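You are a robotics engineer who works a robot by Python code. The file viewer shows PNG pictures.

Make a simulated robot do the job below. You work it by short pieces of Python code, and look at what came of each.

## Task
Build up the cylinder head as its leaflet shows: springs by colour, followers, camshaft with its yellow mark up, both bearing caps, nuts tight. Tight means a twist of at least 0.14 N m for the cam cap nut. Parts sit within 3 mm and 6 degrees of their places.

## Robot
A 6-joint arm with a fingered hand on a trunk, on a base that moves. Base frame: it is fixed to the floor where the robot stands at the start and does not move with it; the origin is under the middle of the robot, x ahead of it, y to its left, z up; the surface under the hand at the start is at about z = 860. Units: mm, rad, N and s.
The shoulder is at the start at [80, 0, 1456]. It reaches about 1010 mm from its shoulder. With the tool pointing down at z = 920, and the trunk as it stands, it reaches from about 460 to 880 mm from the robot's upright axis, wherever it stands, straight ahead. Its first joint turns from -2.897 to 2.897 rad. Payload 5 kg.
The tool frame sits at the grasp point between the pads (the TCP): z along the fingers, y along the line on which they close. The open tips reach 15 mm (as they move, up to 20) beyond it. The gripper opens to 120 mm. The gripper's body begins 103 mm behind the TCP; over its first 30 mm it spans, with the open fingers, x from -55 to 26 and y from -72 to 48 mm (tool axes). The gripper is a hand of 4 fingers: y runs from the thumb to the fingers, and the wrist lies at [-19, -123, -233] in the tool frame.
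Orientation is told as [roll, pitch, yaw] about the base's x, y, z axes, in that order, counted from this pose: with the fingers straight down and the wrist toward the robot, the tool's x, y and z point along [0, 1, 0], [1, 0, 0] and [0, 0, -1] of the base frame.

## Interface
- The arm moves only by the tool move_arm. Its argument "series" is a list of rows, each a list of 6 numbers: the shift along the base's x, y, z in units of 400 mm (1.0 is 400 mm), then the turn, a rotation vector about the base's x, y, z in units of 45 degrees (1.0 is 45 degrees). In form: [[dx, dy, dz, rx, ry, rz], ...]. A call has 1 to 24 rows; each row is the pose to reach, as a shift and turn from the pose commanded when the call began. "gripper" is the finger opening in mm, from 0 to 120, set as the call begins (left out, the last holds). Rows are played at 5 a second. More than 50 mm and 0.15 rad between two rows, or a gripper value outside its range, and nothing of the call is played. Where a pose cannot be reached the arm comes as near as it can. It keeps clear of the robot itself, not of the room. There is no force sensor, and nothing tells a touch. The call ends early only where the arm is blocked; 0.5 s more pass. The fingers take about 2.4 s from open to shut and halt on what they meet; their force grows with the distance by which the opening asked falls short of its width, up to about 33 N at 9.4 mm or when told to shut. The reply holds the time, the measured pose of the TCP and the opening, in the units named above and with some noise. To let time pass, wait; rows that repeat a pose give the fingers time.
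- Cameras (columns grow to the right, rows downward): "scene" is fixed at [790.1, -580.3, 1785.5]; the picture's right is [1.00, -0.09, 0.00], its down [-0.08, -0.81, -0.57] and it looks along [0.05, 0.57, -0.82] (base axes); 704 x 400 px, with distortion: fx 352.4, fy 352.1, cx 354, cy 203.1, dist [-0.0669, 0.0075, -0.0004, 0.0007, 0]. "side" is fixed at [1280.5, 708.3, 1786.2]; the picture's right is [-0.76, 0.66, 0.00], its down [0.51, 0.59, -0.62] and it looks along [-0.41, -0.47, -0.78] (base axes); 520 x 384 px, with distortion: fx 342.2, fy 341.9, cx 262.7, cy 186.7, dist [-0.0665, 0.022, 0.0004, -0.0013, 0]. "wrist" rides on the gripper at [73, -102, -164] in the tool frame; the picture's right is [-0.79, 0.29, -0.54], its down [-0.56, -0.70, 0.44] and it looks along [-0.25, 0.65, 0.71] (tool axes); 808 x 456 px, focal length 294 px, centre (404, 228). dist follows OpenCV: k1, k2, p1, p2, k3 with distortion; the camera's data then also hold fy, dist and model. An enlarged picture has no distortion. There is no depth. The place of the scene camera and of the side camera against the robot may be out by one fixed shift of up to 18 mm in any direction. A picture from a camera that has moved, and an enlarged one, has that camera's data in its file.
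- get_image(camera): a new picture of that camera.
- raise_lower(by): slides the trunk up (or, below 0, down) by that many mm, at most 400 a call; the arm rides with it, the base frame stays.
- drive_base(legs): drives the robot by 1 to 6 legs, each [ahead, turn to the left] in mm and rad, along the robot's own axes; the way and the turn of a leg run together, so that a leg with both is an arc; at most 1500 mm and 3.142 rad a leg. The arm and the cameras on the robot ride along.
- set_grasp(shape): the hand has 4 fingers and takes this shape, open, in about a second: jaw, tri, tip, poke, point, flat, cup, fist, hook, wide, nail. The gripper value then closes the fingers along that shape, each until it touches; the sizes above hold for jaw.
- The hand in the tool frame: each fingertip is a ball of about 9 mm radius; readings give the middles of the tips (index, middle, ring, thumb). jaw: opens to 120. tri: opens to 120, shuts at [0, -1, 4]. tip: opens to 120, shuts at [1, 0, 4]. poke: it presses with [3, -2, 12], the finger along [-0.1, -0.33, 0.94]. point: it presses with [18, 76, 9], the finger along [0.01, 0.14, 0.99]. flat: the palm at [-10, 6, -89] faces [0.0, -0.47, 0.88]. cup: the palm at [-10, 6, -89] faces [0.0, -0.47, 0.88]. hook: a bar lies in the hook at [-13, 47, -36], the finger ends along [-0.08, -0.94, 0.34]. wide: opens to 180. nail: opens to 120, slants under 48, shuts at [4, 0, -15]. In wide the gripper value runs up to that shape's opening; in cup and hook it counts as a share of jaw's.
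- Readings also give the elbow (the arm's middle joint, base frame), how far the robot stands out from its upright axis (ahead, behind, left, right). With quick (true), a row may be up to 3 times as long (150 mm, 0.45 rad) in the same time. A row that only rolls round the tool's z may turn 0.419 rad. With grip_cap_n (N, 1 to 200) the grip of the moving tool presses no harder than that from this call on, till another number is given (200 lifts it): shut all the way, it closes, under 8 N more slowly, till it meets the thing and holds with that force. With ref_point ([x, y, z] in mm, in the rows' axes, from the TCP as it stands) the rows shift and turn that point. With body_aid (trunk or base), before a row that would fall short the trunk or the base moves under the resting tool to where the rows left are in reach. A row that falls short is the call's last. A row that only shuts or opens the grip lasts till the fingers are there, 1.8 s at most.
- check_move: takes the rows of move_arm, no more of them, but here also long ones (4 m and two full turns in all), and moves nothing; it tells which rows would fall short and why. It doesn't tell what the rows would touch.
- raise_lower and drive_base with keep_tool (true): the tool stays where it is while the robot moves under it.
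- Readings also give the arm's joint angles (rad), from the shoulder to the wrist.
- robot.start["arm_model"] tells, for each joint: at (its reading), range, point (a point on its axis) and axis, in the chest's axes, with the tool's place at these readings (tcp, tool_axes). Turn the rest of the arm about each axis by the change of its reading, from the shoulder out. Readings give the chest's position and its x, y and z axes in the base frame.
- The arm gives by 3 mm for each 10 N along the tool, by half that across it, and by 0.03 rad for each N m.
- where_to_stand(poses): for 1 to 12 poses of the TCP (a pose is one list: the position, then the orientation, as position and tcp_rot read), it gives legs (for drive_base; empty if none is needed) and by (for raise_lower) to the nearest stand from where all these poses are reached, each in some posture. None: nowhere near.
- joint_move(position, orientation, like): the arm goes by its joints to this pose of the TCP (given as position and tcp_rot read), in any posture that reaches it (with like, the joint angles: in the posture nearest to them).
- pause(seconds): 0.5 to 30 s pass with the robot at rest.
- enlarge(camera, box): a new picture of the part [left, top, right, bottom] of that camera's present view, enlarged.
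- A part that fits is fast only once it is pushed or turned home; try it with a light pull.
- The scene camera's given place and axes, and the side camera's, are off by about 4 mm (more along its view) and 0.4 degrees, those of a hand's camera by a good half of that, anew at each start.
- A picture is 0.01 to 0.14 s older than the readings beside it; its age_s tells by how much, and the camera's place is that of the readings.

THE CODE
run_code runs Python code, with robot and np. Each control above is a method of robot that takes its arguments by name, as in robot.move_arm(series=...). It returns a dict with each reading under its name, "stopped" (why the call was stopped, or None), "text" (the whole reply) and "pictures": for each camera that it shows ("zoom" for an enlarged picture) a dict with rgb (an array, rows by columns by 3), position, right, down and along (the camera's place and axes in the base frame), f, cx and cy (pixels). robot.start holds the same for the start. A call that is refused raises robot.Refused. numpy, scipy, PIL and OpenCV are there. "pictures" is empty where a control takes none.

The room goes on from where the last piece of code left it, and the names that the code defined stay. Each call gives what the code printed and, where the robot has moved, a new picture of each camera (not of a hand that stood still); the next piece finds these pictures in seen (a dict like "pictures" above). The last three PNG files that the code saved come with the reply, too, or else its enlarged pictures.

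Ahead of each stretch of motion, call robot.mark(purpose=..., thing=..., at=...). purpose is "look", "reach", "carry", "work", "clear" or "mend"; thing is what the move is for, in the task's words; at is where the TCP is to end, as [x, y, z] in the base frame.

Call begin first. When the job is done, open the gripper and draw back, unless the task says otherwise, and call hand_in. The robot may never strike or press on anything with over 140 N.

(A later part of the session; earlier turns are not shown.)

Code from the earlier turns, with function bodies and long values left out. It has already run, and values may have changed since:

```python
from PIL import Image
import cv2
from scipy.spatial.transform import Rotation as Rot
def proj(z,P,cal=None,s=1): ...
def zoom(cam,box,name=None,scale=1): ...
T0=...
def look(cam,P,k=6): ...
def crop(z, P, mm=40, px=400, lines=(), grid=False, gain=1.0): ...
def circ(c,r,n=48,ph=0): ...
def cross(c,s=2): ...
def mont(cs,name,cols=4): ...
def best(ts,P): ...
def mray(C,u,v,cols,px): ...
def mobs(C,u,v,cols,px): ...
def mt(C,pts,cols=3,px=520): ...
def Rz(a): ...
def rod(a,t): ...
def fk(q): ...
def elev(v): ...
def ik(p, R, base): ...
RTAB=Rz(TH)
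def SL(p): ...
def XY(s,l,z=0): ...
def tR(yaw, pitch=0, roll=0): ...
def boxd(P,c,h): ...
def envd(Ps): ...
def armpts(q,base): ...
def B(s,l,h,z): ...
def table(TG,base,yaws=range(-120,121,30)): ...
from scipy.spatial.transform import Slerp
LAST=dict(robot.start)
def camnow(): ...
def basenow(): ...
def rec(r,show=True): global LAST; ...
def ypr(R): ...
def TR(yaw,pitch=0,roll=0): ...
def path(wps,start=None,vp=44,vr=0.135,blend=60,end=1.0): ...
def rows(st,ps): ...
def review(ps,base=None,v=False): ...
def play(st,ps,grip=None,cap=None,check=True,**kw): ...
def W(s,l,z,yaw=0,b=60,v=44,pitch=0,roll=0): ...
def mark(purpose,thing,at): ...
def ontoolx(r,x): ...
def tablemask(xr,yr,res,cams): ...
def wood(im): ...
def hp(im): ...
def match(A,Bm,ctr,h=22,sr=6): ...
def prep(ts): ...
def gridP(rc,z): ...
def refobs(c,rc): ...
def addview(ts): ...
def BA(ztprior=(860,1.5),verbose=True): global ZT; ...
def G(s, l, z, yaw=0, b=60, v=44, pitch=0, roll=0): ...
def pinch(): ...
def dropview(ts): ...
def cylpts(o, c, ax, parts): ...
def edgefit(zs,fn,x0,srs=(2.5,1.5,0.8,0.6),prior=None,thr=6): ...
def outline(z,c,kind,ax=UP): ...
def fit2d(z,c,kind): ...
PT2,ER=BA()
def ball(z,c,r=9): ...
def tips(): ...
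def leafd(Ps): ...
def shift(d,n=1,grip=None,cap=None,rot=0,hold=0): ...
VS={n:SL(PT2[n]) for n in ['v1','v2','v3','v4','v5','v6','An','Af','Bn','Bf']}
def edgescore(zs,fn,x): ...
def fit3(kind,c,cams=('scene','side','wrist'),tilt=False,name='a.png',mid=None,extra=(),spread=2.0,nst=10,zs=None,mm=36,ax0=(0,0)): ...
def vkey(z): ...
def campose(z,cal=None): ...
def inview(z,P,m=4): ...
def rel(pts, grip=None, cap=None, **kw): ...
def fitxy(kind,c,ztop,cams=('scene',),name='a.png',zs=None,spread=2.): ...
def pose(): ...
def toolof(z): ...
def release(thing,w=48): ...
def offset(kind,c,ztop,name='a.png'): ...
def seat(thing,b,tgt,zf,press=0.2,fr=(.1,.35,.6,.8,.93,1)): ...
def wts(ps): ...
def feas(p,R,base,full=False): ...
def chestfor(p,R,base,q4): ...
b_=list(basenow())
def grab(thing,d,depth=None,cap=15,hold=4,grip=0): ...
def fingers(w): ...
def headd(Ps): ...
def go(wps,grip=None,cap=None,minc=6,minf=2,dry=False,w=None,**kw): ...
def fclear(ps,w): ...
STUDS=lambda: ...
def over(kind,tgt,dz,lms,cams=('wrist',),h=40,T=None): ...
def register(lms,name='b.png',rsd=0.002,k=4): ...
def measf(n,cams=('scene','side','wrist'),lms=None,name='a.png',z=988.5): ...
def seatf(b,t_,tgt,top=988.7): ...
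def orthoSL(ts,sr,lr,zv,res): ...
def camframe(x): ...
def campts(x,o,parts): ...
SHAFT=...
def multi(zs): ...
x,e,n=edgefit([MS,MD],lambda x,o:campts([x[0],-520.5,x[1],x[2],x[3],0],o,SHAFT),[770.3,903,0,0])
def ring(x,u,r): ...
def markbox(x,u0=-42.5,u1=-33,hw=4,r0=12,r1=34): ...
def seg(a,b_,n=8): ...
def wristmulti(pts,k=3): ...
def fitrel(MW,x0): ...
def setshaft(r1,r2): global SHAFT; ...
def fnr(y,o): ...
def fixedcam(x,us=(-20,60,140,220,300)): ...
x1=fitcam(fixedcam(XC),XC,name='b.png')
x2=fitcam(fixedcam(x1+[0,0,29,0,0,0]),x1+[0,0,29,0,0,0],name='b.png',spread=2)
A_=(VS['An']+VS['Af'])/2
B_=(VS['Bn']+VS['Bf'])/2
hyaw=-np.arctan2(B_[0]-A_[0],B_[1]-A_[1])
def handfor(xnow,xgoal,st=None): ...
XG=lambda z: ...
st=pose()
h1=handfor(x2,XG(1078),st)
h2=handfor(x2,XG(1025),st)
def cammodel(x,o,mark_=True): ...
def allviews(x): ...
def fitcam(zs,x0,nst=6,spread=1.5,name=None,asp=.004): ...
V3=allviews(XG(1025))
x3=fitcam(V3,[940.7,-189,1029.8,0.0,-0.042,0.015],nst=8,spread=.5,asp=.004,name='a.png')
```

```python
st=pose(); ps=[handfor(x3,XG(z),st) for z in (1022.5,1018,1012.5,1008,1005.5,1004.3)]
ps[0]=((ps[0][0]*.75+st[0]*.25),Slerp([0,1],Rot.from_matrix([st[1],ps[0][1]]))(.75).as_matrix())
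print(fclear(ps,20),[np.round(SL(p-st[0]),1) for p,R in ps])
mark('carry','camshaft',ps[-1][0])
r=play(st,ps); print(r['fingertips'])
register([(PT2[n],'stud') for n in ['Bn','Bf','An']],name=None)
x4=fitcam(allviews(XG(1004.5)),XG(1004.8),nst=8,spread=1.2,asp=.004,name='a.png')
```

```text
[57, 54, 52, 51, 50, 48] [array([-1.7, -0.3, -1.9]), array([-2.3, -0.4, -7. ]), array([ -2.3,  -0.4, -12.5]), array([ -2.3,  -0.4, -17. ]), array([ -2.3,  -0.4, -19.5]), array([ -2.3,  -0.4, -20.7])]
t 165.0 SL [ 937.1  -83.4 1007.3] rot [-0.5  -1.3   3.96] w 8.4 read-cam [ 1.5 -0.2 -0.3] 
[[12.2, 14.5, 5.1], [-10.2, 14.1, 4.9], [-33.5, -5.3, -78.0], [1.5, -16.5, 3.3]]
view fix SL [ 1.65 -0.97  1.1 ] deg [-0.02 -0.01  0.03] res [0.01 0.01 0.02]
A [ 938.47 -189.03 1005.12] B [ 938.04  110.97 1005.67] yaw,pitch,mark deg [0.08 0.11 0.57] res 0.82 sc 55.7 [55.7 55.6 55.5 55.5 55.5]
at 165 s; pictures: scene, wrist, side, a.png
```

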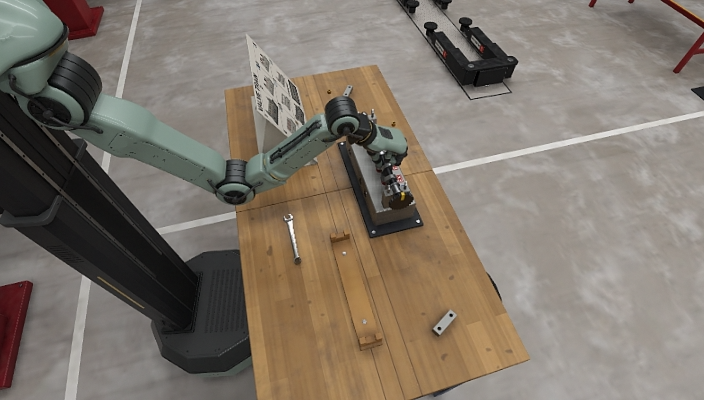

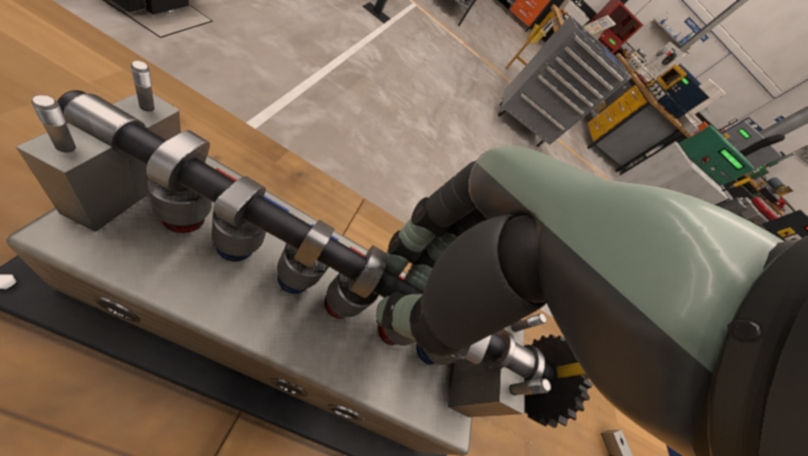

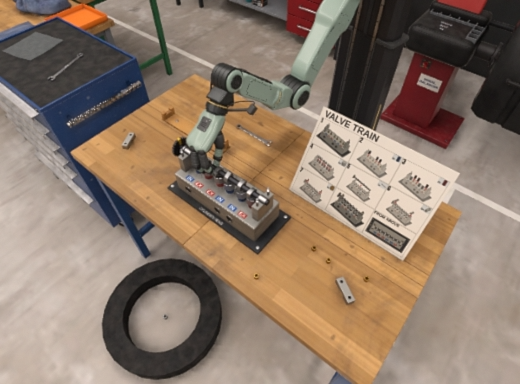

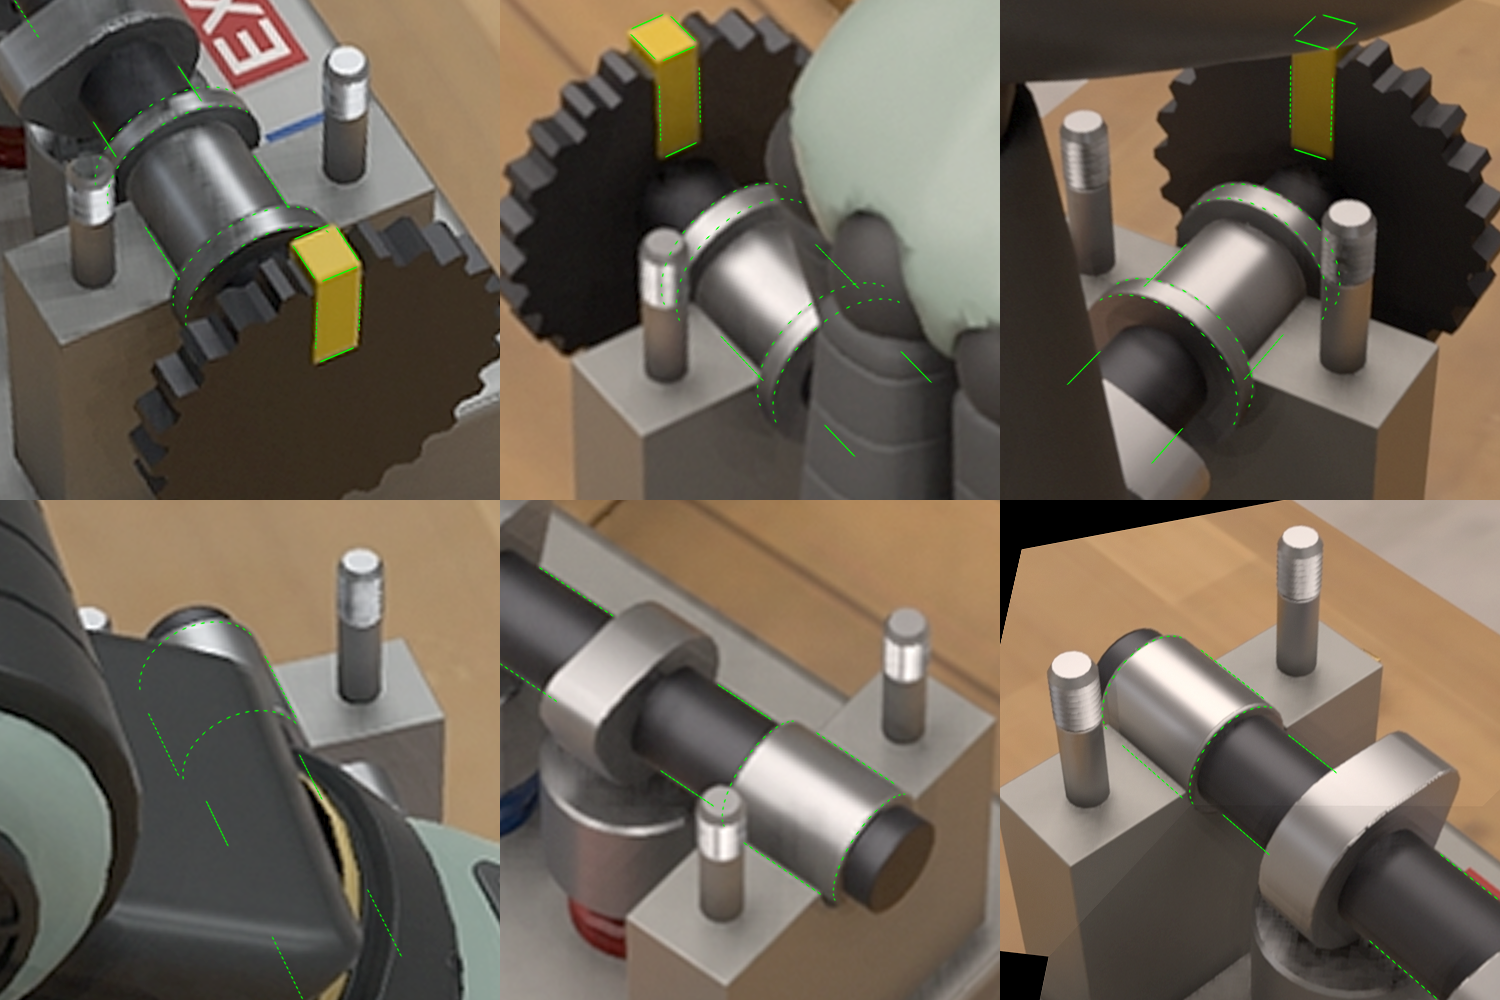

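```python
mark('clear','camshaft',XY(938,-85,1075))
r=rel([(0,0,0),(0,0,12),(0,0,36),(0,0,60),(0,0,72)],grip=54)
x5=fitcam(fixedcam(x4),x4,nst=6,spread=.8,asp=.003,name='a.png')
FL={'scene':[zoom('scene',[0,0,704,400])],'side':[zoom('side',[0,0,520,384])]}
def floormap(ts,zv=0,res=4):
    sr,lr=(-1200,2800),(-1400,2800)
    ss=np.arange(sr[1],sr[0],-res); ls=np.arange(lr[1],lr[0],-res); Lg,Sg=np.meshgrid(ls,ss); P=np.stack([Sg,Lg,np.full_like(Sg,zv)],-1).astype(float)@RTAB.T
    z=ts[0]; uv=proj(z,P); out=cv2.remap(np.ascontiguousarray(z['rgb']).astype(np.uint8),(uv[...,0]-.5).astype(np.float32),(uv[...,1]-.5).astype(np.float32),cv2.INTER_LINEAR); out=np.ascontiguousarray(out)
    px=lambda s,l:(int((lr[1]-l)/res),int((sr[1]-s)/res))
    cv2.rectangle(out,px(1143,601),px(485,-665),(255,255,0),1)
    for s in range(-1000,2800,500):
        for l in range(-1000,2800,500): cv2.circle(out,px(s,l),2,(0,255,0),-1)
    for s,l in [(200,-36),(60,100),(60,1020),(1450,1020),(1445,395)]: cv2.circle(out,px(s,l),int(345/res),(0,255,255),1)
    return out
Image.fromarray(floormap(FL['scene'])).save('b.png'); Image.fromarray(floormap(FL['side'])).save('c.png')
```

```text
t 168.4 SL [ 936.4  -83.6 1079.3] rot [-0.36 -1.55  3.9 ] w 53.9 read-cam [ 0.6 -0.2  0.4] 
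pinch [ 935.52  -84.22 1075.21] [10.3, 36.0, 5.2] [-0.2, -36.3, 3.0]
A [ 939.17 -188.87 1004.83] B [ 938.57  111.13 1004.14] yaw,pitch,mark deg [ 0.11 -0.13  2.5 ] res 0.77 sc 37.7 [37.7 37.7 37.7 37.7 37.7]
at 168 s; pictures: scene, wrist, side, a.png, b.png, c.png
```

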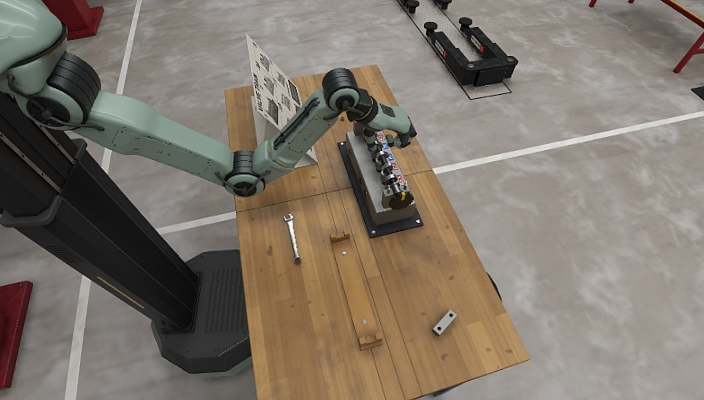

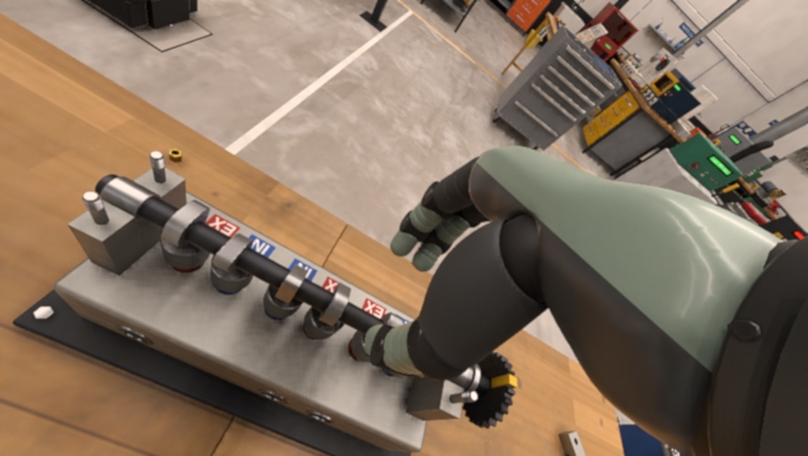

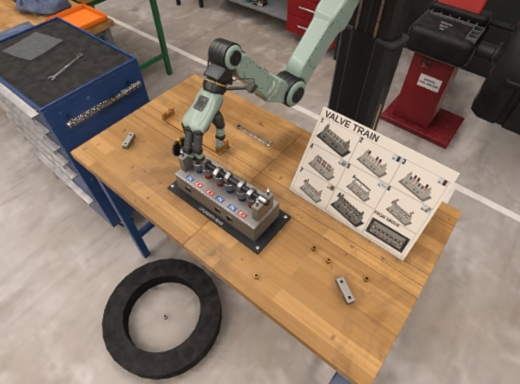

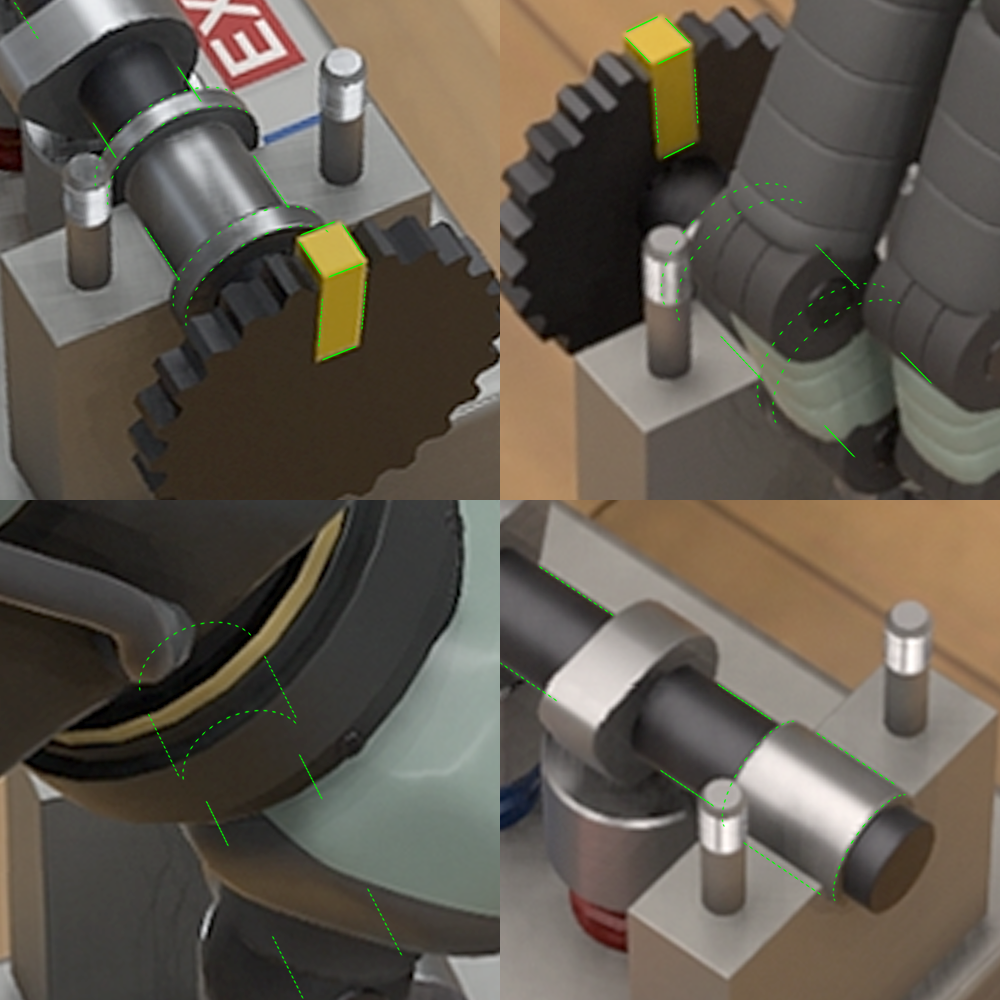

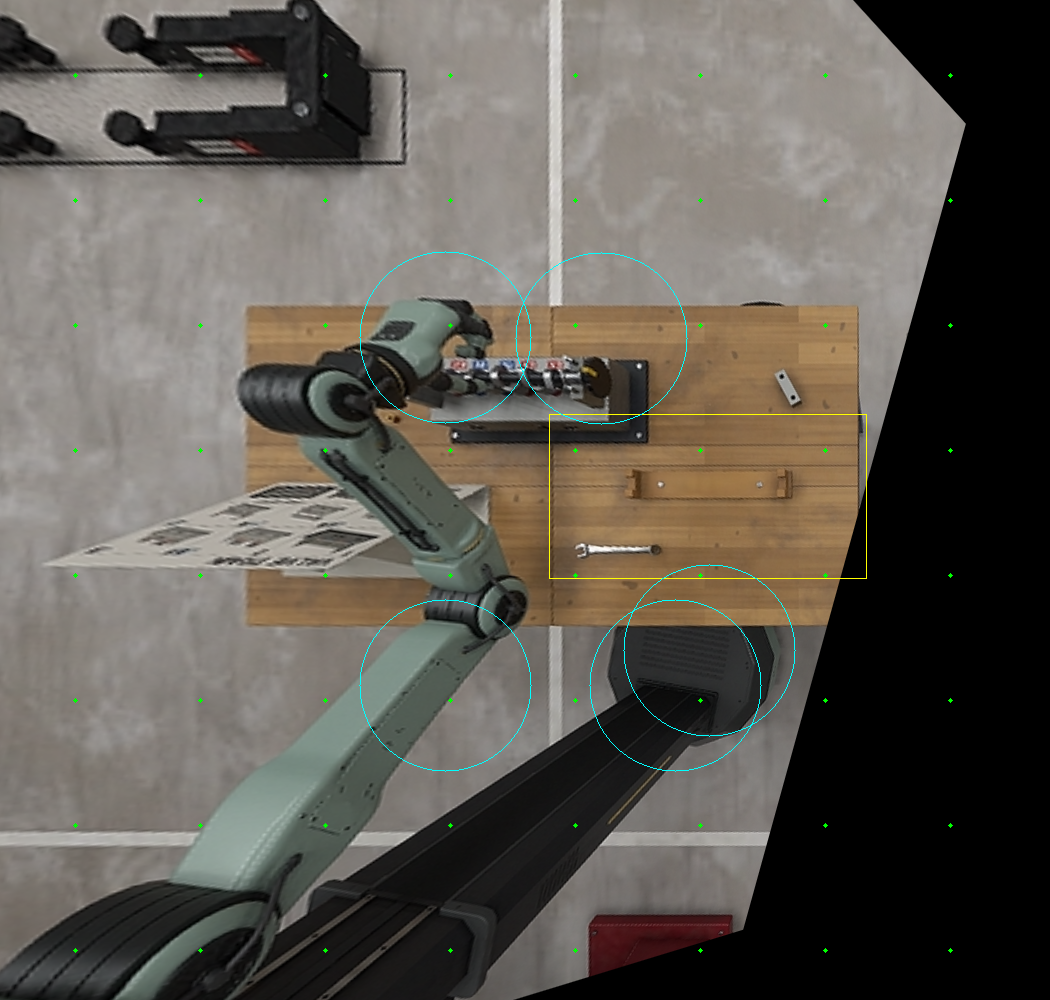

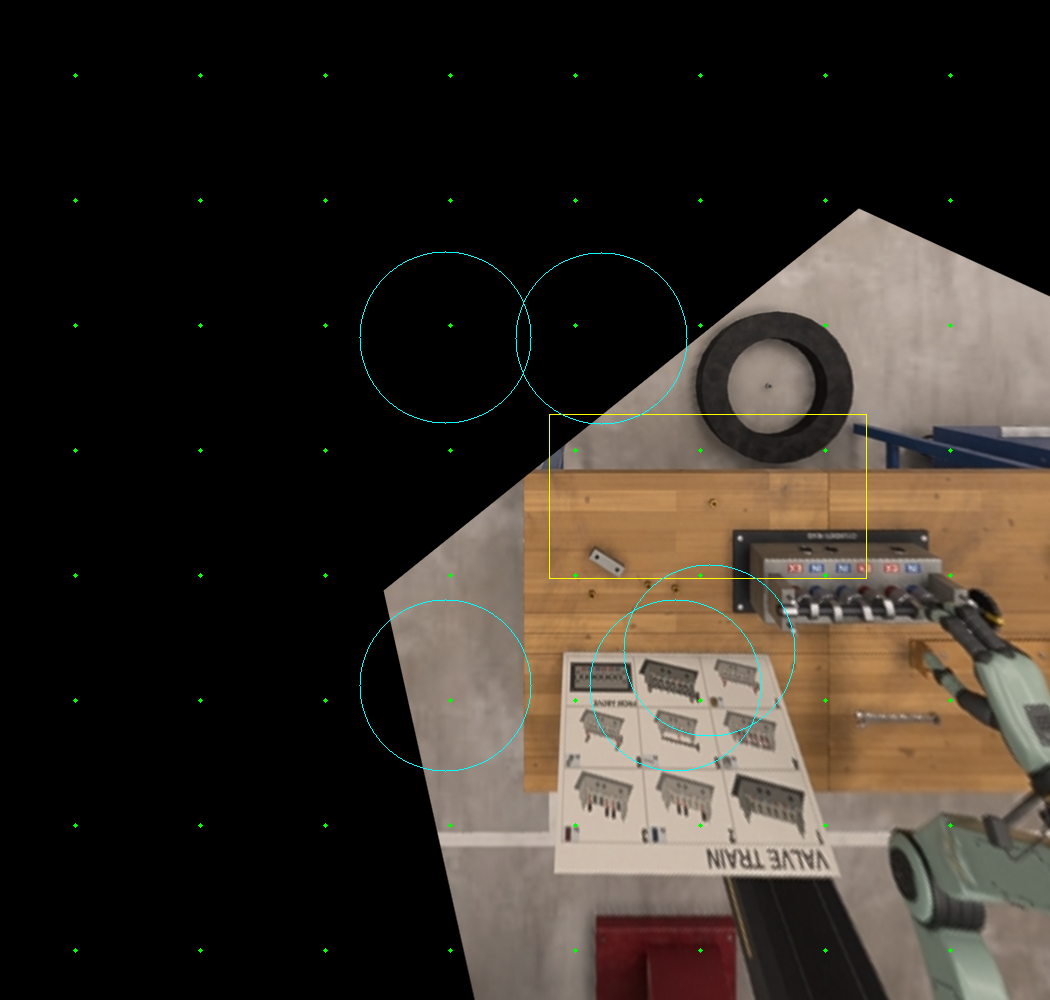

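```python
CAPD=[36,10.5,20,4.5]
def capframe(x):  # x: s,l,z of the top's middle; yaw, pitch, roll (rad); local x along the length
    return XY(*x[:3]),RTAB@Rz(x[3])@rod([0,1,0],x[4])@rod([1,0,0],x[5])
def capmodel(x,o,D=None):
    a,b_,h,rh=CAPD if D is None else D; c,R=capframe(x); ol=R.T@(o-c); sx,sy=np.sign(ol[0]),np.sign(ol[1]); vx,vy=abs(ol[0])>a,abs(ol[1])>b_
    E=[((-a,-b_,0),(a,-b_,0),22),((-a,b_,0),(a,b_,0),22),((-a,-b_,0),(-a,b_,0),8),((a,-b_,0),(a,b_,0),8)]
    if vy: E+=[((-a,sy*b_,-h),(-12,sy*b_,-h),8),((12,sy*b_,-h),(a,sy*b_,-h),8),((-sx*a,sy*b_,0),(-sx*a,sy*b_,-h),7)]
    if vx: E+=[((sx*a,-b_,-h),(sx*a,b_,-h),8),((sx*a,-sy*b_,0),(sx*a,-sy*b_,-h),7)]
    if vx or vy: E+=[((sx*a,sy*b_,0),(sx*a,sy*b_,-h),7)]
    Ps=[];Ts=[]
    for p,q,n in E:
        P,T=seg(p,q,n); Ps.append(P); Ts.append(T)
    t=np.linspace(0,2*np.pi,20,endpoint=False)
    for u in (-24,24): Ps.append(np.stack([u+rh*np.cos(t),rh*np.sin(t),0*t],-1)); Ts.append(np.stack([-np.sin(t),np.cos(t),0*t],-1))
    return c+np.vstack(Ps)@R.T,np.vstack(Ts)@R.T
def fitgen(zs,model,x0,prior,spread,nst=8,name=None,mm=48,ctr=None,px=520,srs=(2.5,1.5,0.8,0.6),extra=None):
    rs=np.random.RandomState(2); cand=[]; x0=np.array(x0,float)
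    for i in range(nst):
        x,e,n=edgefit(zs,model,x0+(rs.randn(len(x0))*spread if i else 0),prior=prior,srs=srs); cand.append((edgescore(zs,model,x),e,tuple(x)))
    sc,e,x=max(cand); x=np.array(x); print(np.round(x[:3],2),'deg',np.round(np.degrees(x[3:6]),2),'res %.2f'%e,np.round(sorted([c_[0] for c_ in cand])[::-1][:4],1))
    if name:
        cs=[]
        for z in zs:
            P,T=model(x,campose(z)[0]); cs.append(crop(z,P.mean(0) if ctr is None else ctr,mm,px,[np.array([p-t*.25,p+t*.25]) for p,t in zip(P,T)]+(extra(z) if extra else []),gain=1.25))
        mont(cs,name); fitgen.cs=cs
    return x
CP={}
for n,x0,nm in [('cap1',[964,-529,880,np.radians(29.3),0,0],'a.png'),('cap2',[961.3,419,880,np.radians(57.6),0,0],'b.png')]:
    zs=[look(cam,XY(*x0[:2],870)) if not (cam=='scene' and n=='cap2') else best(T0['scene'],XY(*x0[:3])) for cam in ('scene','side')]
    y,e,_=edgefit(zs,lambda y,o:capmodel([*y[:4],0,0],o,y[4:]),x0[:4]+CAPD,srs=(1.5,.8,.6)); print(n,np.round(y,2),e)
    CP[n]=fitgen(zs,capmodel,x0,[3,3,3,.1,1e-5,1e-5],np.array([1,1,.5,.02,0,0]),name=nm)
PO=np.array([0.5,-1.5,4.]); b_=basenow(); x=CP['cap1']
for roll in (-25,-30,-35,-40,-45):
    p,R=G(x[0],x[1],873.5,yaw=np.degrees(x[3]),roll=roll)[:2]; f=feas(p,R,b_,True); print(roll,chestfor(p,R,b_,0.4),None if f is None else (int(f[0]),np.round(f[1],2)))
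```

```text
cap1 [ 964.13 -528.22  879.65    0.5    35.74   10.78   20.53    4.62] 0.38273452764256555
Traceback (most recent call last):
  File "code86", line 32, in <module>
    CP[n]=fitgen(zs,capmodel,x0,[3,3,3,.1,1e-5,1e-5],np.array([1,1,.5,.02,0,0]),name=nm)
          ~~~~~~^^^^^^^^^^^^^^^^^^^^^^^^^^^^^^^^^^^^^^^^^^^^^^^^^^^^^^^^^^^^^^^^^^^^^^^^
  File "code86", line 20, in fitgen
    x,e,n=edgefit(zs,model,x0+(rs.randn(len(x0))*spread if i else 0),prior=prior,srs=srs); cand.append((edgescore(zs,model,x),e,tuple(x)))
          ~~~~~~~^^^^^^^^^^^^^^^^^^^^^^^^^^^^^^^^^^^^^^^^^^^^^^^^^^^^^^^^^^^^^^^^^^^^^^^^
  File "code27", line 38, in edgefit
    s=least_squares(res,x,loss='cauchy',f_scale=1.5 if sr<1 else 4); x=s.x
  File "code27", line 35, in res
    for z,o,e,n,ok,ppm in data: out.append((((proj(z,fn(x,o)[0])-e)*n).sum(1)/max(0.15*ppm,0.4))[ok])
                                              ~~~~~~~~~~~~~~~~~~^~
ValueError: operands could not be broadcast together with shapes (145,2) (122,2)
at 168 s; pictures: 1111_zoom.png, 1112_zoom.png
```

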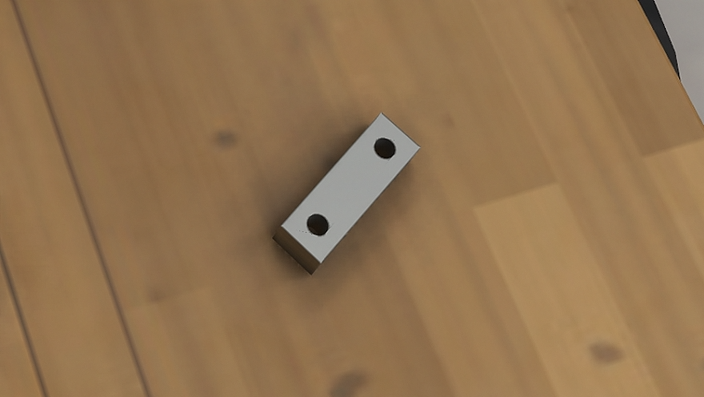

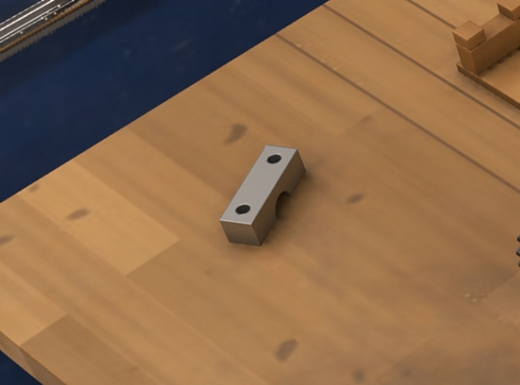

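```python
CAPD=[35.8,10.7,20,4.6]
def mkcap(xr):
    c0,R0=capframe(xr)
    def capmodel(x,o,D=None):
        a,b_,h,rh=CAPD if D is None else D; c,R=capframe(x); ol=R0.T@(o-c0); sx,sy=np.sign(ol[0]),np.sign(ol[1]); vx,vy=abs(ol[0])>50,abs(ol[1])>25
        E=[((-a,-b_,0),(a,-b_,0),22),((-a,b_,0),(a,b_,0),22),((-a,-b_,0),(-a,b_,0),8),((a,-b_,0),(a,b_,0),8)]
        if vy: E+=[((-a,sy*b_,-h),(-12,sy*b_,-h),8),((12,sy*b_,-h),(a,sy*b_,-h),8),((-sx*a,sy*b_,0),(-sx*a,sy*b_,-h),7)]
        if vx: E+=[((sx*a,-b_,-h),(sx*a,b_,-h),8),((sx*a,-sy*b_,0),(sx*a,-sy*b_,-h),7)]
        if vx or vy: E+=[((sx*a,sy*b_,0),(sx*a,sy*b_,-h),7)]
        Ps=[];Ts=[]
        for p,q,n in E:
            P,T=seg(p,q,n); Ps.append(P); Ts.append(T)
        t=np.linspace(0,2*np.pi,20,endpoint=False)
        for u in (-24,24): Ps.append(np.stack([u+rh*np.cos(t),rh*np.sin(t),0*t],-1)); Ts.append(np.stack([-np.sin(t),np.cos(t),0*t],-1))
        return c+np.vstack(Ps)@R.T,np.vstack(Ts)@R.T
    return capmodel
for n,x0,nm in [('cap1',[964,-528.2,880,np.radians(28.7),0,0],'a.png'),('cap2',[961.3,419,880,np.radians(57.6),0,0],'b.png')]:
    zs=[look(cam,XY(*x0[:2],870)) if not (cam=='scene' and n=='cap2') else best(T0['scene'],XY(*x0[:3])) for cam in ('scene','side')]; m=mkcap(x0)
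    y,e,_=edgefit(zs,lambda y,o:m([*y[:4],0,0],o,y[4:]),x0[:4]+CAPD,srs=(1.5,.8,.6)); print(n,np.round(y,2),e)
    CP[n]=fitgen(zs,m,x0,[3,3,3,.1,1e-5,1e-5],np.array([1,1,.5,.02,0,0]),name=nm)
PO=np.array([0.5,-1.5,4.]); b_=basenow(); x=CP['cap1']
for roll in (-25,-30,-35,-40,-45):
    p,R=G(x[0],x[1],873.5,yaw=np.degrees(x[3]),roll=roll)[:2]; f=feas(p,R,b_,True); print(roll,chestfor(p,R,b_,0.4),None if f is None else (int(f[0]),np.round(f[1],2)))
```

```text
cap1 [ 964.18 -528.23  879.63    0.5    35.75   10.83   20.51    4.62] 0.35709998057157927
[ 964.18 -528.22  879.53] deg [28.48  0.    0.  ] res 0.39 [55.7 55.7 55.7 55.7]
cap2 [961.53 419.35 879.7    1.01  35.88  10.8   20.2    4.55] 0.3622533939254976
[961.56 419.35 879.66] deg [57.71 -0.   -0.  ] res 0.36 [53.7 53.7 53.7 53.7]
-25 1326.4725349670107 None
-30 1367.723752868355 (178, array([ 0.52,  1.02,  0.  ,  0.35,  0.63, -0.77, -1.7 ]))
-35 1397.2031923366033 (169, array([ 0.51,  0.89,  0.  ,  0.59,  0.57, -0.79, -1.66]))
-40 1418.272124102813 (157, array([ 0.5 ,  0.81,  0.  ,  0.72,  0.55, -0.75, -1.67]))
-45 1432.6932245776618 (145, array([ 0.49,  0.75,  0.  ,  0.8 ,  0.54, -0.7 , -1.7 ]))
at 168 s; pictures: a.png, b.png
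```

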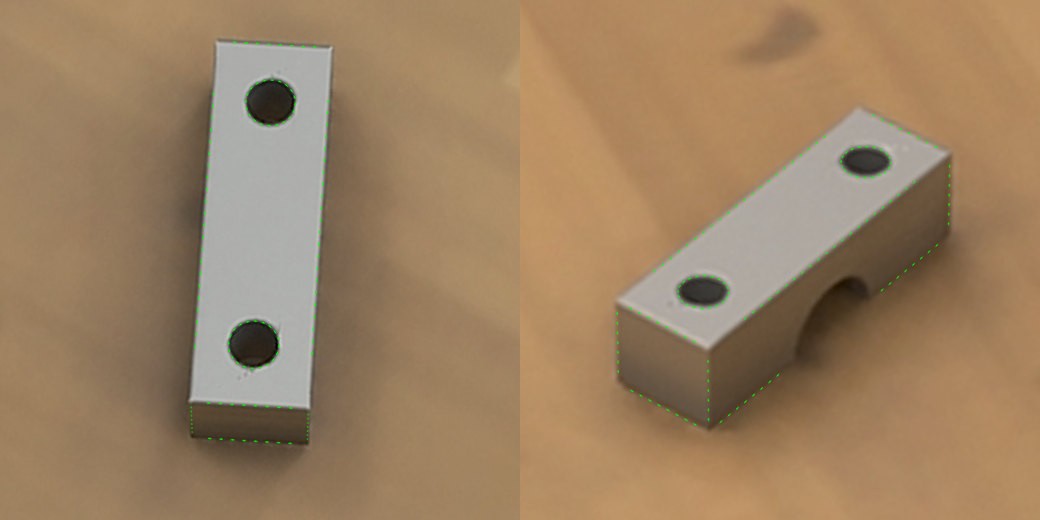

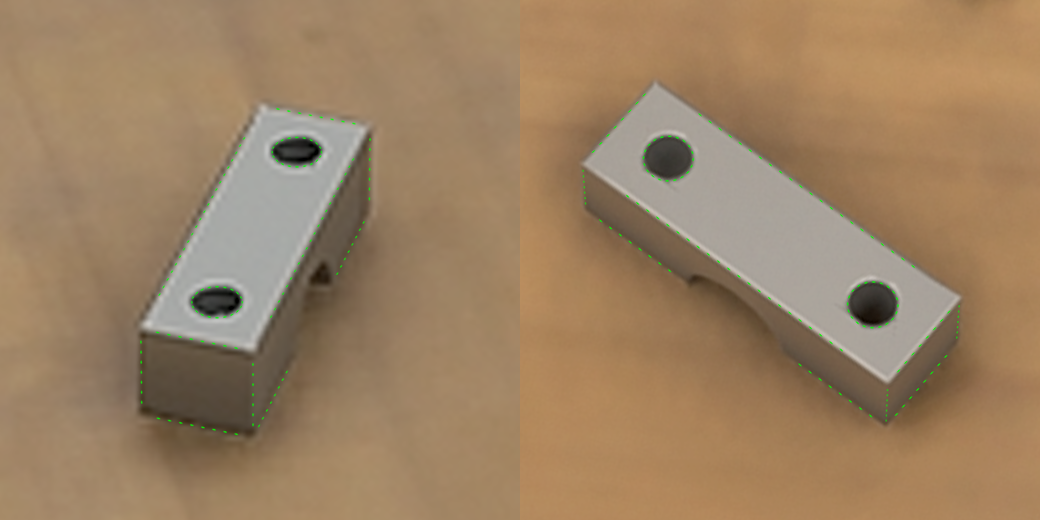

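```python
CAPD=[35.85,10.85,20,4.6]
x=CP['cap1']; yw=np.degrees(x[3])
mark('reach','bearing cap',XY(x[0],x[1],877))
r=rec(robot.set_grasp(shape='tip'))
go([G(945,-250,1085,yaw=5,roll=-8,b=80),G(x[0]-8,x[1]+15,965,yaw=yw,roll=-34,b=60),G(x[0]-1,x[1]+1,874.5,yaw=yw,roll=-34,v=25)],grip=94,minc=25,minf=8)
print(LAST['fingertips'])
x5b=fitcam(fixedcam(x5),x5,nst=4,spread=.6,asp=.002,name='b.png')
xw=fitgen([look('wrist',XY(*x[:2],870),2.2)],mkcap(x),x,[5,5,5,.05,.02,.02],np.array([1.5,1.5,1.5,.01,0,0]),name='a.png',px=700,mm=60)
p_=pinch(); print('cap top - pinch',xw[:3]-p_,ypr(pose()[1]))
```

```text
t 169.3 SL [ 936.4  -83.6 1079.4] rot [-0.38 -1.58  3.9 ] w 109.8 read-cam [ 0.5 -0.1  0.5] 
16 rows clear [125, 137, 154, 170, 181, 180, 178, 177, 179, 181, 182, 182, 185, 186, 184, 172] max dq [0.06 0.03 0.   0.12 0.06 0.1  0.17]
fingers clear [84, 67, 44, 47, 68, 95, 118, 139, 163, 189, 215, 227, 232, 228, 225, 225]
t 173.5 SL [ 964.3 -524.2  875.5] rot [ 28.45  -0.03 -33.71] w 95.1 read-cam [ 2.2 -2.1  1.2] 
pinch [ 963.84 -526.48  871.92]
[[-0.4, 56.8, 5.1], [-11.8, -4.1, -54.5], [-32.8, -6.9, -64.9], [-0.1, -56.7, 4.2]]
A [ 939.1  -188.8  1004.95] B [ 938.89  111.2  1004.58] yaw,pitch,mark deg [ 0.04 -0.07  2.77] res 0.74 sc 47.7 [47.7 47.7 47.7 47.7]
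[ 962.21 -525.84  877.85] deg [28.43 -0.09 -0.36] res 0.40 [23.4 23.4 23.4 23.4]
cap top - pinch [-1.62758319  0.64153505  5.93240994] [ 28.4526124   -0.02528445 -33.71263206]
at 173 s; pictures: scene, wrist, side, b.png, a.png
```

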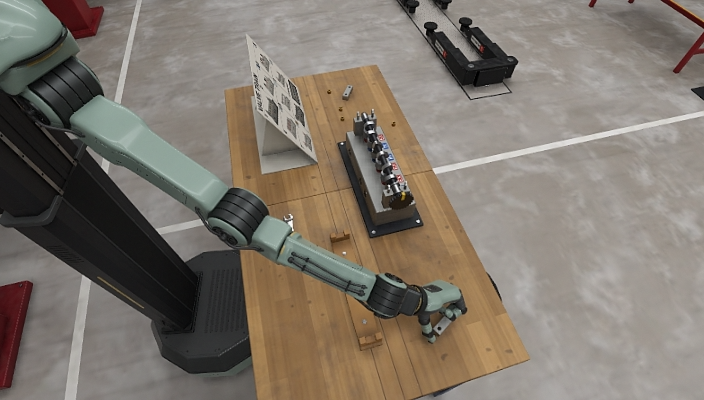

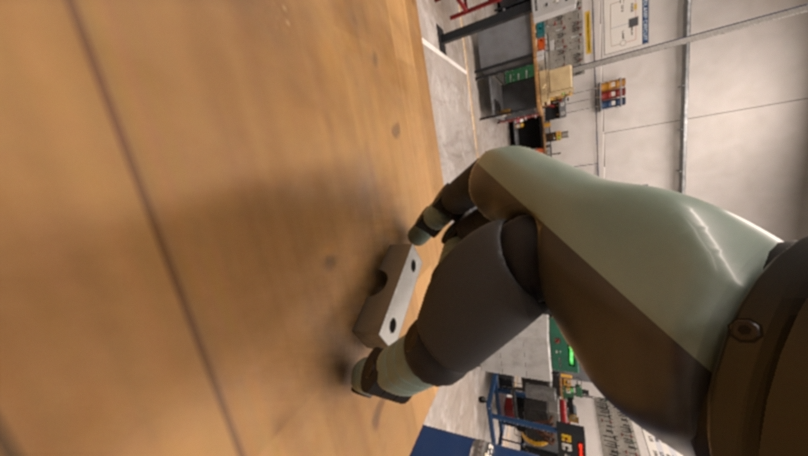

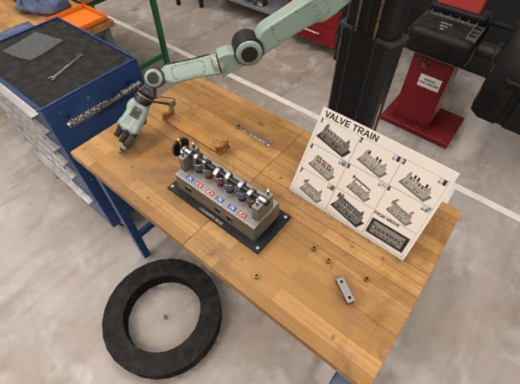

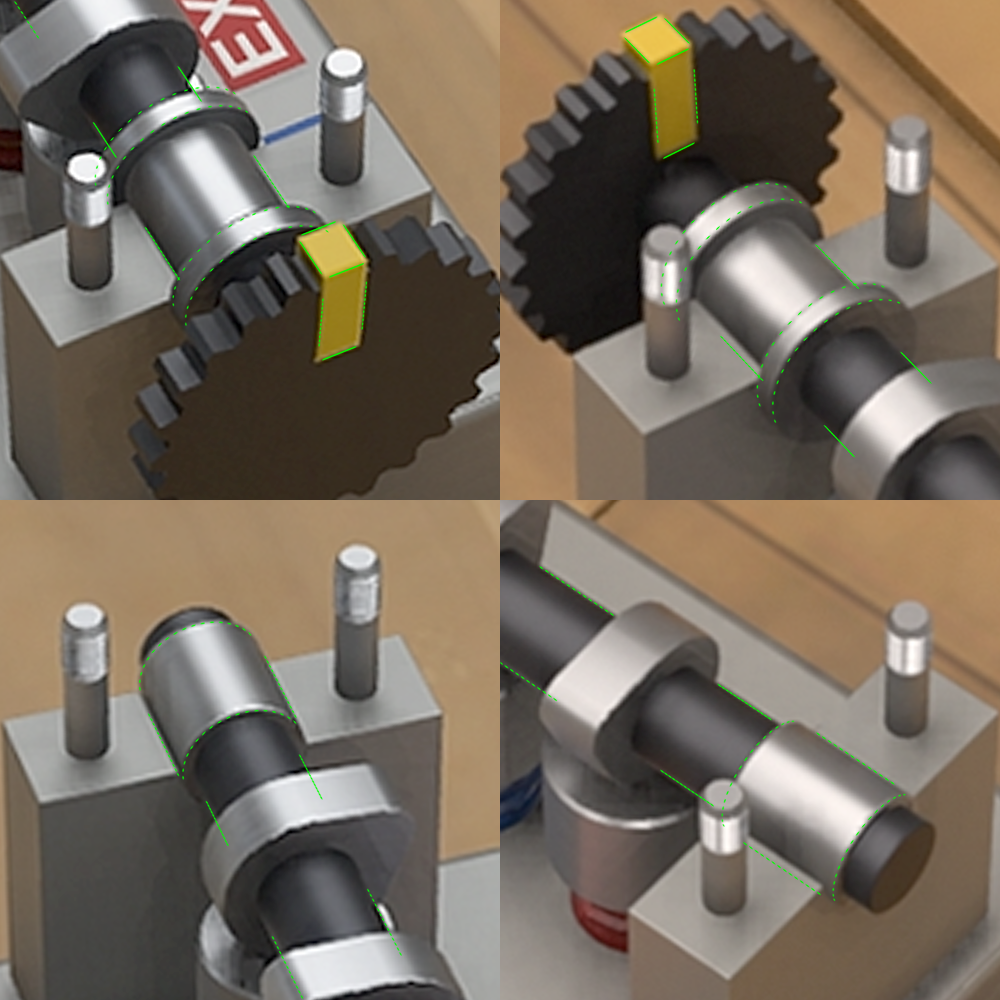

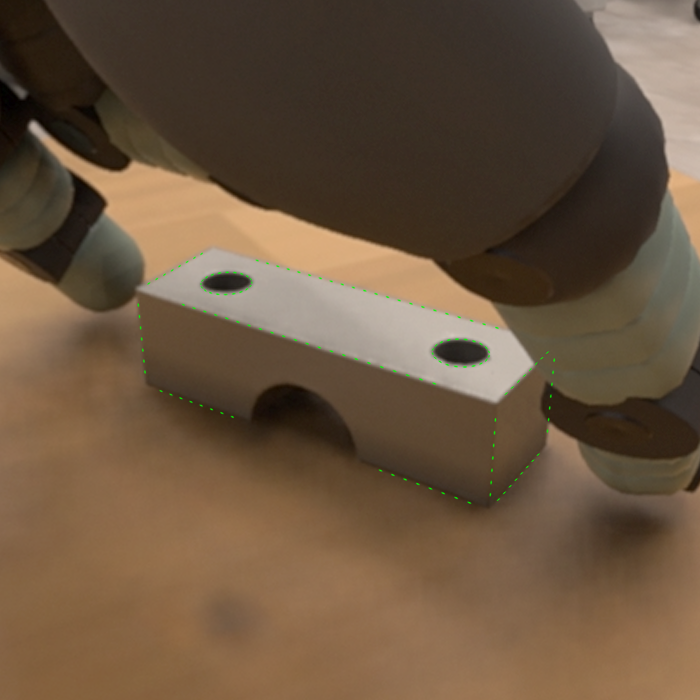

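```python
d=np.array([-2.9,0,5.9]); grab('bearing cap',d,depth=6.5,cap=18)
def fitcap(x0,cams=('scene','side','wrist'),name='a.png',spread=1.2,nst=8,ctr=None,extra=None,mm=52):
    c=XY(*x0[:3])-[0,0,10]; zs=[look(cam,c,6 if cam!='wrist' else 2.2) for cam in cams]; fitcap.zs=zs
    return fitgen(zs,mkcap(x0),x0,[5,5,5,.06,.06,.1],np.array([spread,spread,spread,.015,.015,.03]),nst=nst,name=name,mm=mm,ctr=ctr,extra=extra)
xg=fitcap(xw,cams=('wrist',),name='b.png')      # relative to the hand
def handforcap(xnow,xgoal,st):
    p,R=st; c0,R0=capframe(xnow); c1,R1=capframe(xgoal); Q=R1@R0.T; return c1+Q@(p-c0),Q@R
st=pose(); CG=lambda z,ds=0,dl=0:[A_[0]+ds,A_[1]+0.3+dl,z,hyaw,0,0]
h1=handforcap(xg,CG(1090,-1.3,1),st); h2=handforcap(xg,CG(1060,-1.3,1),st); print(ypr(h2[1]))
mid=(XY(960,-330,1085),Slerp([0,1],Rot.from_matrix([st[1],h1[1]]))(.7).as_matrix(),60)
mark('carry','bearing cap',h2[0]-[0,0,35])
go([(st[0]+RTAB@[-3,6,110],st[1],80),mid,(*h1,25),(*h2,0,14)],minc=25,minf=8)
register(STUDS()[2:]+[(PT2['An'],'stud')],name=None)
xc=fitcap(CG(1060),spread=2,nst=12)
```

```text
t 174.9 SL [ 961.8 -524.8  875.7] rot [ 28.45   0.02 -33.69] w 69.4 read-cam [ 1.3 -1.5 -0.6] 
pinch [ 961.3  -527.07  872.07] [0.1, 44.2, 4.7] [0.2, -44.9, 4.2]
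[ 963.6  -527.14  878.69] deg [29.35 -0.88 -0.5 ] res 0.45 [22.1 22.1 22.1 22.1]
[ -0.85839764   0.90528677 -33.20032888]
14 rows clear [184, 190, 192, 186, 179, 171, 168, 166, 153, 129, 108, 99, 99, 101] max dq [0.09 0.04 0.   0.19 0.12 0.12 0.17]
fingers clear [227, 234, 237, 215, 181, 155, 139, 121, 96, 63, 43, 34, 22, 13]
t 178.2 SL [ 936.5 -185.6 1057.5] rot [ -0.64   0.83 -33.45] w 64.6 read-cam [ 0.  -2.1  1. ] 
pinch [ 934.91 -187.4  1053.91]
view fix SL [ 1.   -1.41  1.  ] deg [-0.01  0.   -0.01] res [0.01]
[ 938.21 -189.49 1062.  ] deg [-0.49  0.63 -0.12] res 0.79 [54.6 54.6 54.6 54.6]
at 178 s; pictures: scene, wrist, side, b.png, a.png
```

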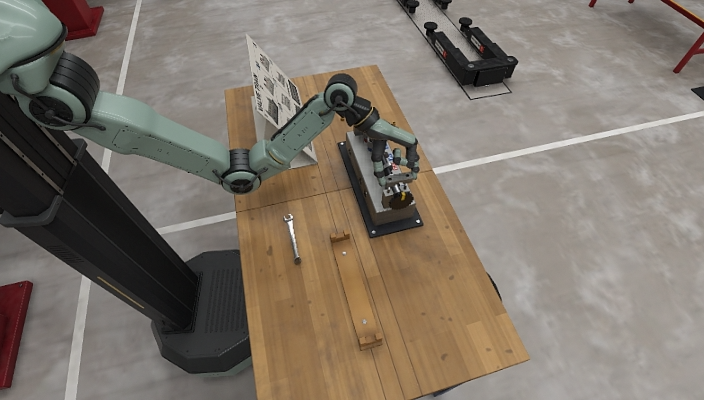

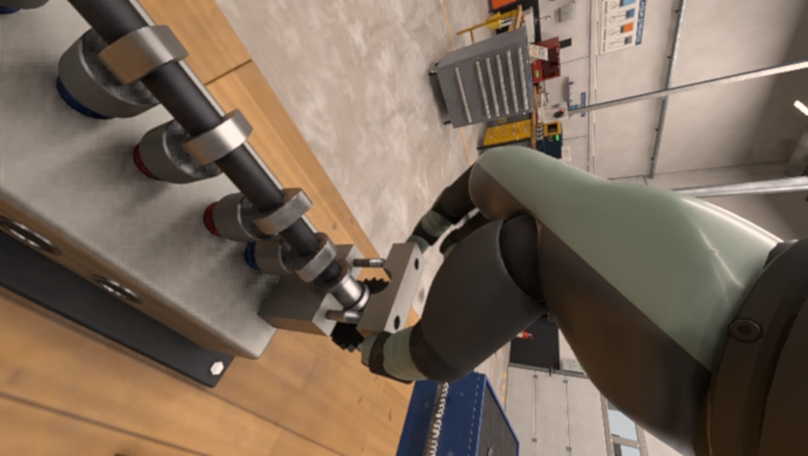

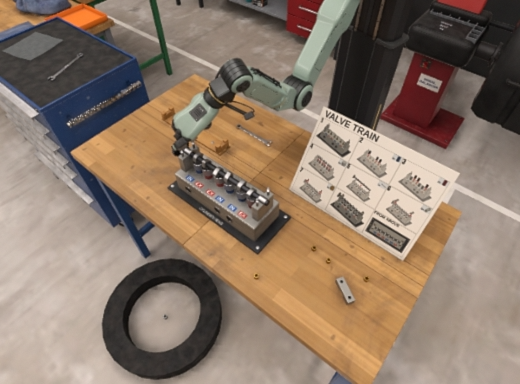

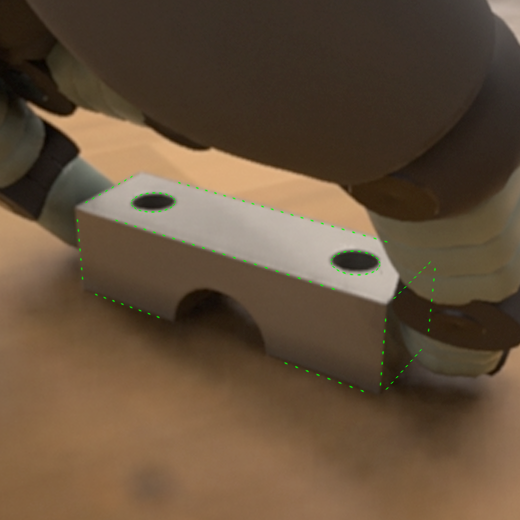

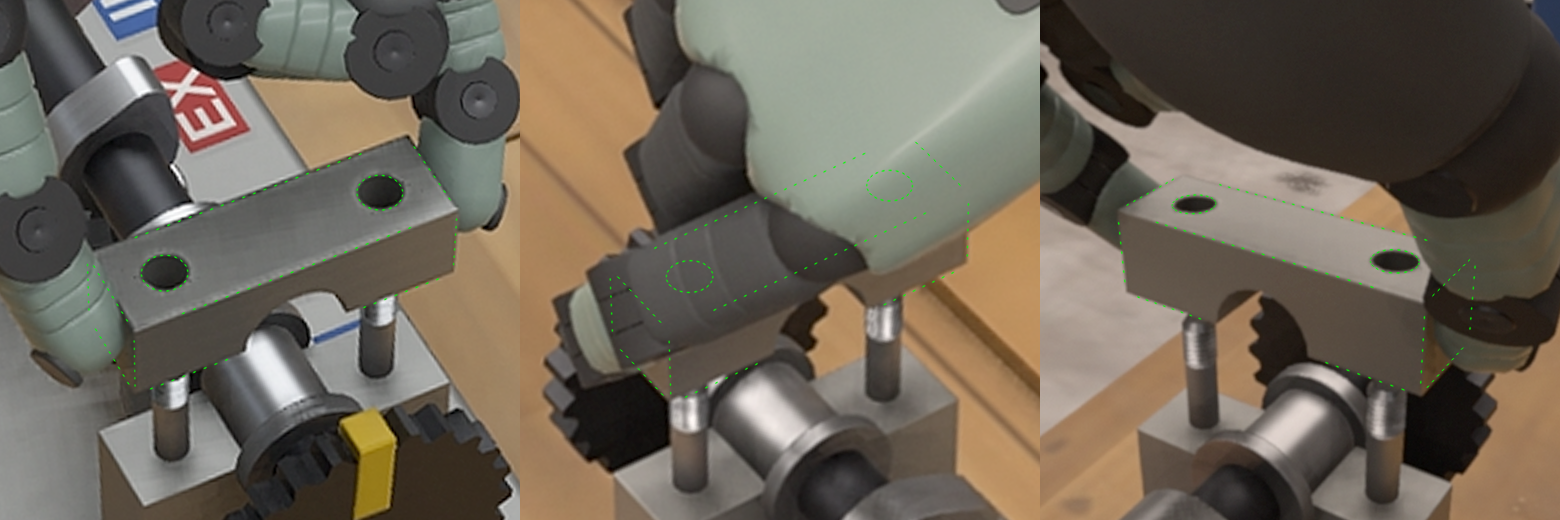

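```python
register([(PT2['An'],'stud'),(PT2['Af'],'stud')],name='b.png')
xc=fitcap(xc,cams=('scene','wrist'),spread=.6,nst=4,name=None)
assert abs(xc[0]-A_[0])<1.5 and abs(xc[1]-A_[1])<1.5
st=pose(); ps=[handforcap(xc,CG(z),st) for z in (1059,1055.5,1051,1044,1037,1031,1027,1024.8)]
print(fclear(ps,70))
mark('carry','bearing cap',ps[-1][0])
r=play(st,ps); print(r['fingertips'])
xc2=fitcap(CG(1025),cams=('scene','side'),spread=1.5,nst=8)
```

```text
view fix SL [ 0.98 -1.38  1.01] deg [-0.01  0.01 -0.01] res [0.02 0.01]
[ 938.19 -189.45 1062.02] deg [-0.47  0.56 -0.09] res 0.82 [46.6 46.6 46.6 46.6]
[13, 11, 8, 6, 6, 6, 6, 5]
t 180.0 SL [ 936.8 -184.3 1021.9] rot [ -0.14   0.3  -33.51] w 64.5 read-cam [ 2.5 -1.9 -0.5] 
[[0.4, 42.2, 4.9], [-11.0, -3.3, -69.7], [-33.2, -6.0, -78.2], [-0.2, -42.9, 3.8]]
[ 939.09 -188.5  1025.4 ] deg [-0.09  0.18  0.2 ] res 0.72 [29.  29.  28.6 27.2]
at 180 s; pictures: scene, wrist, side, b.png, a.png
```

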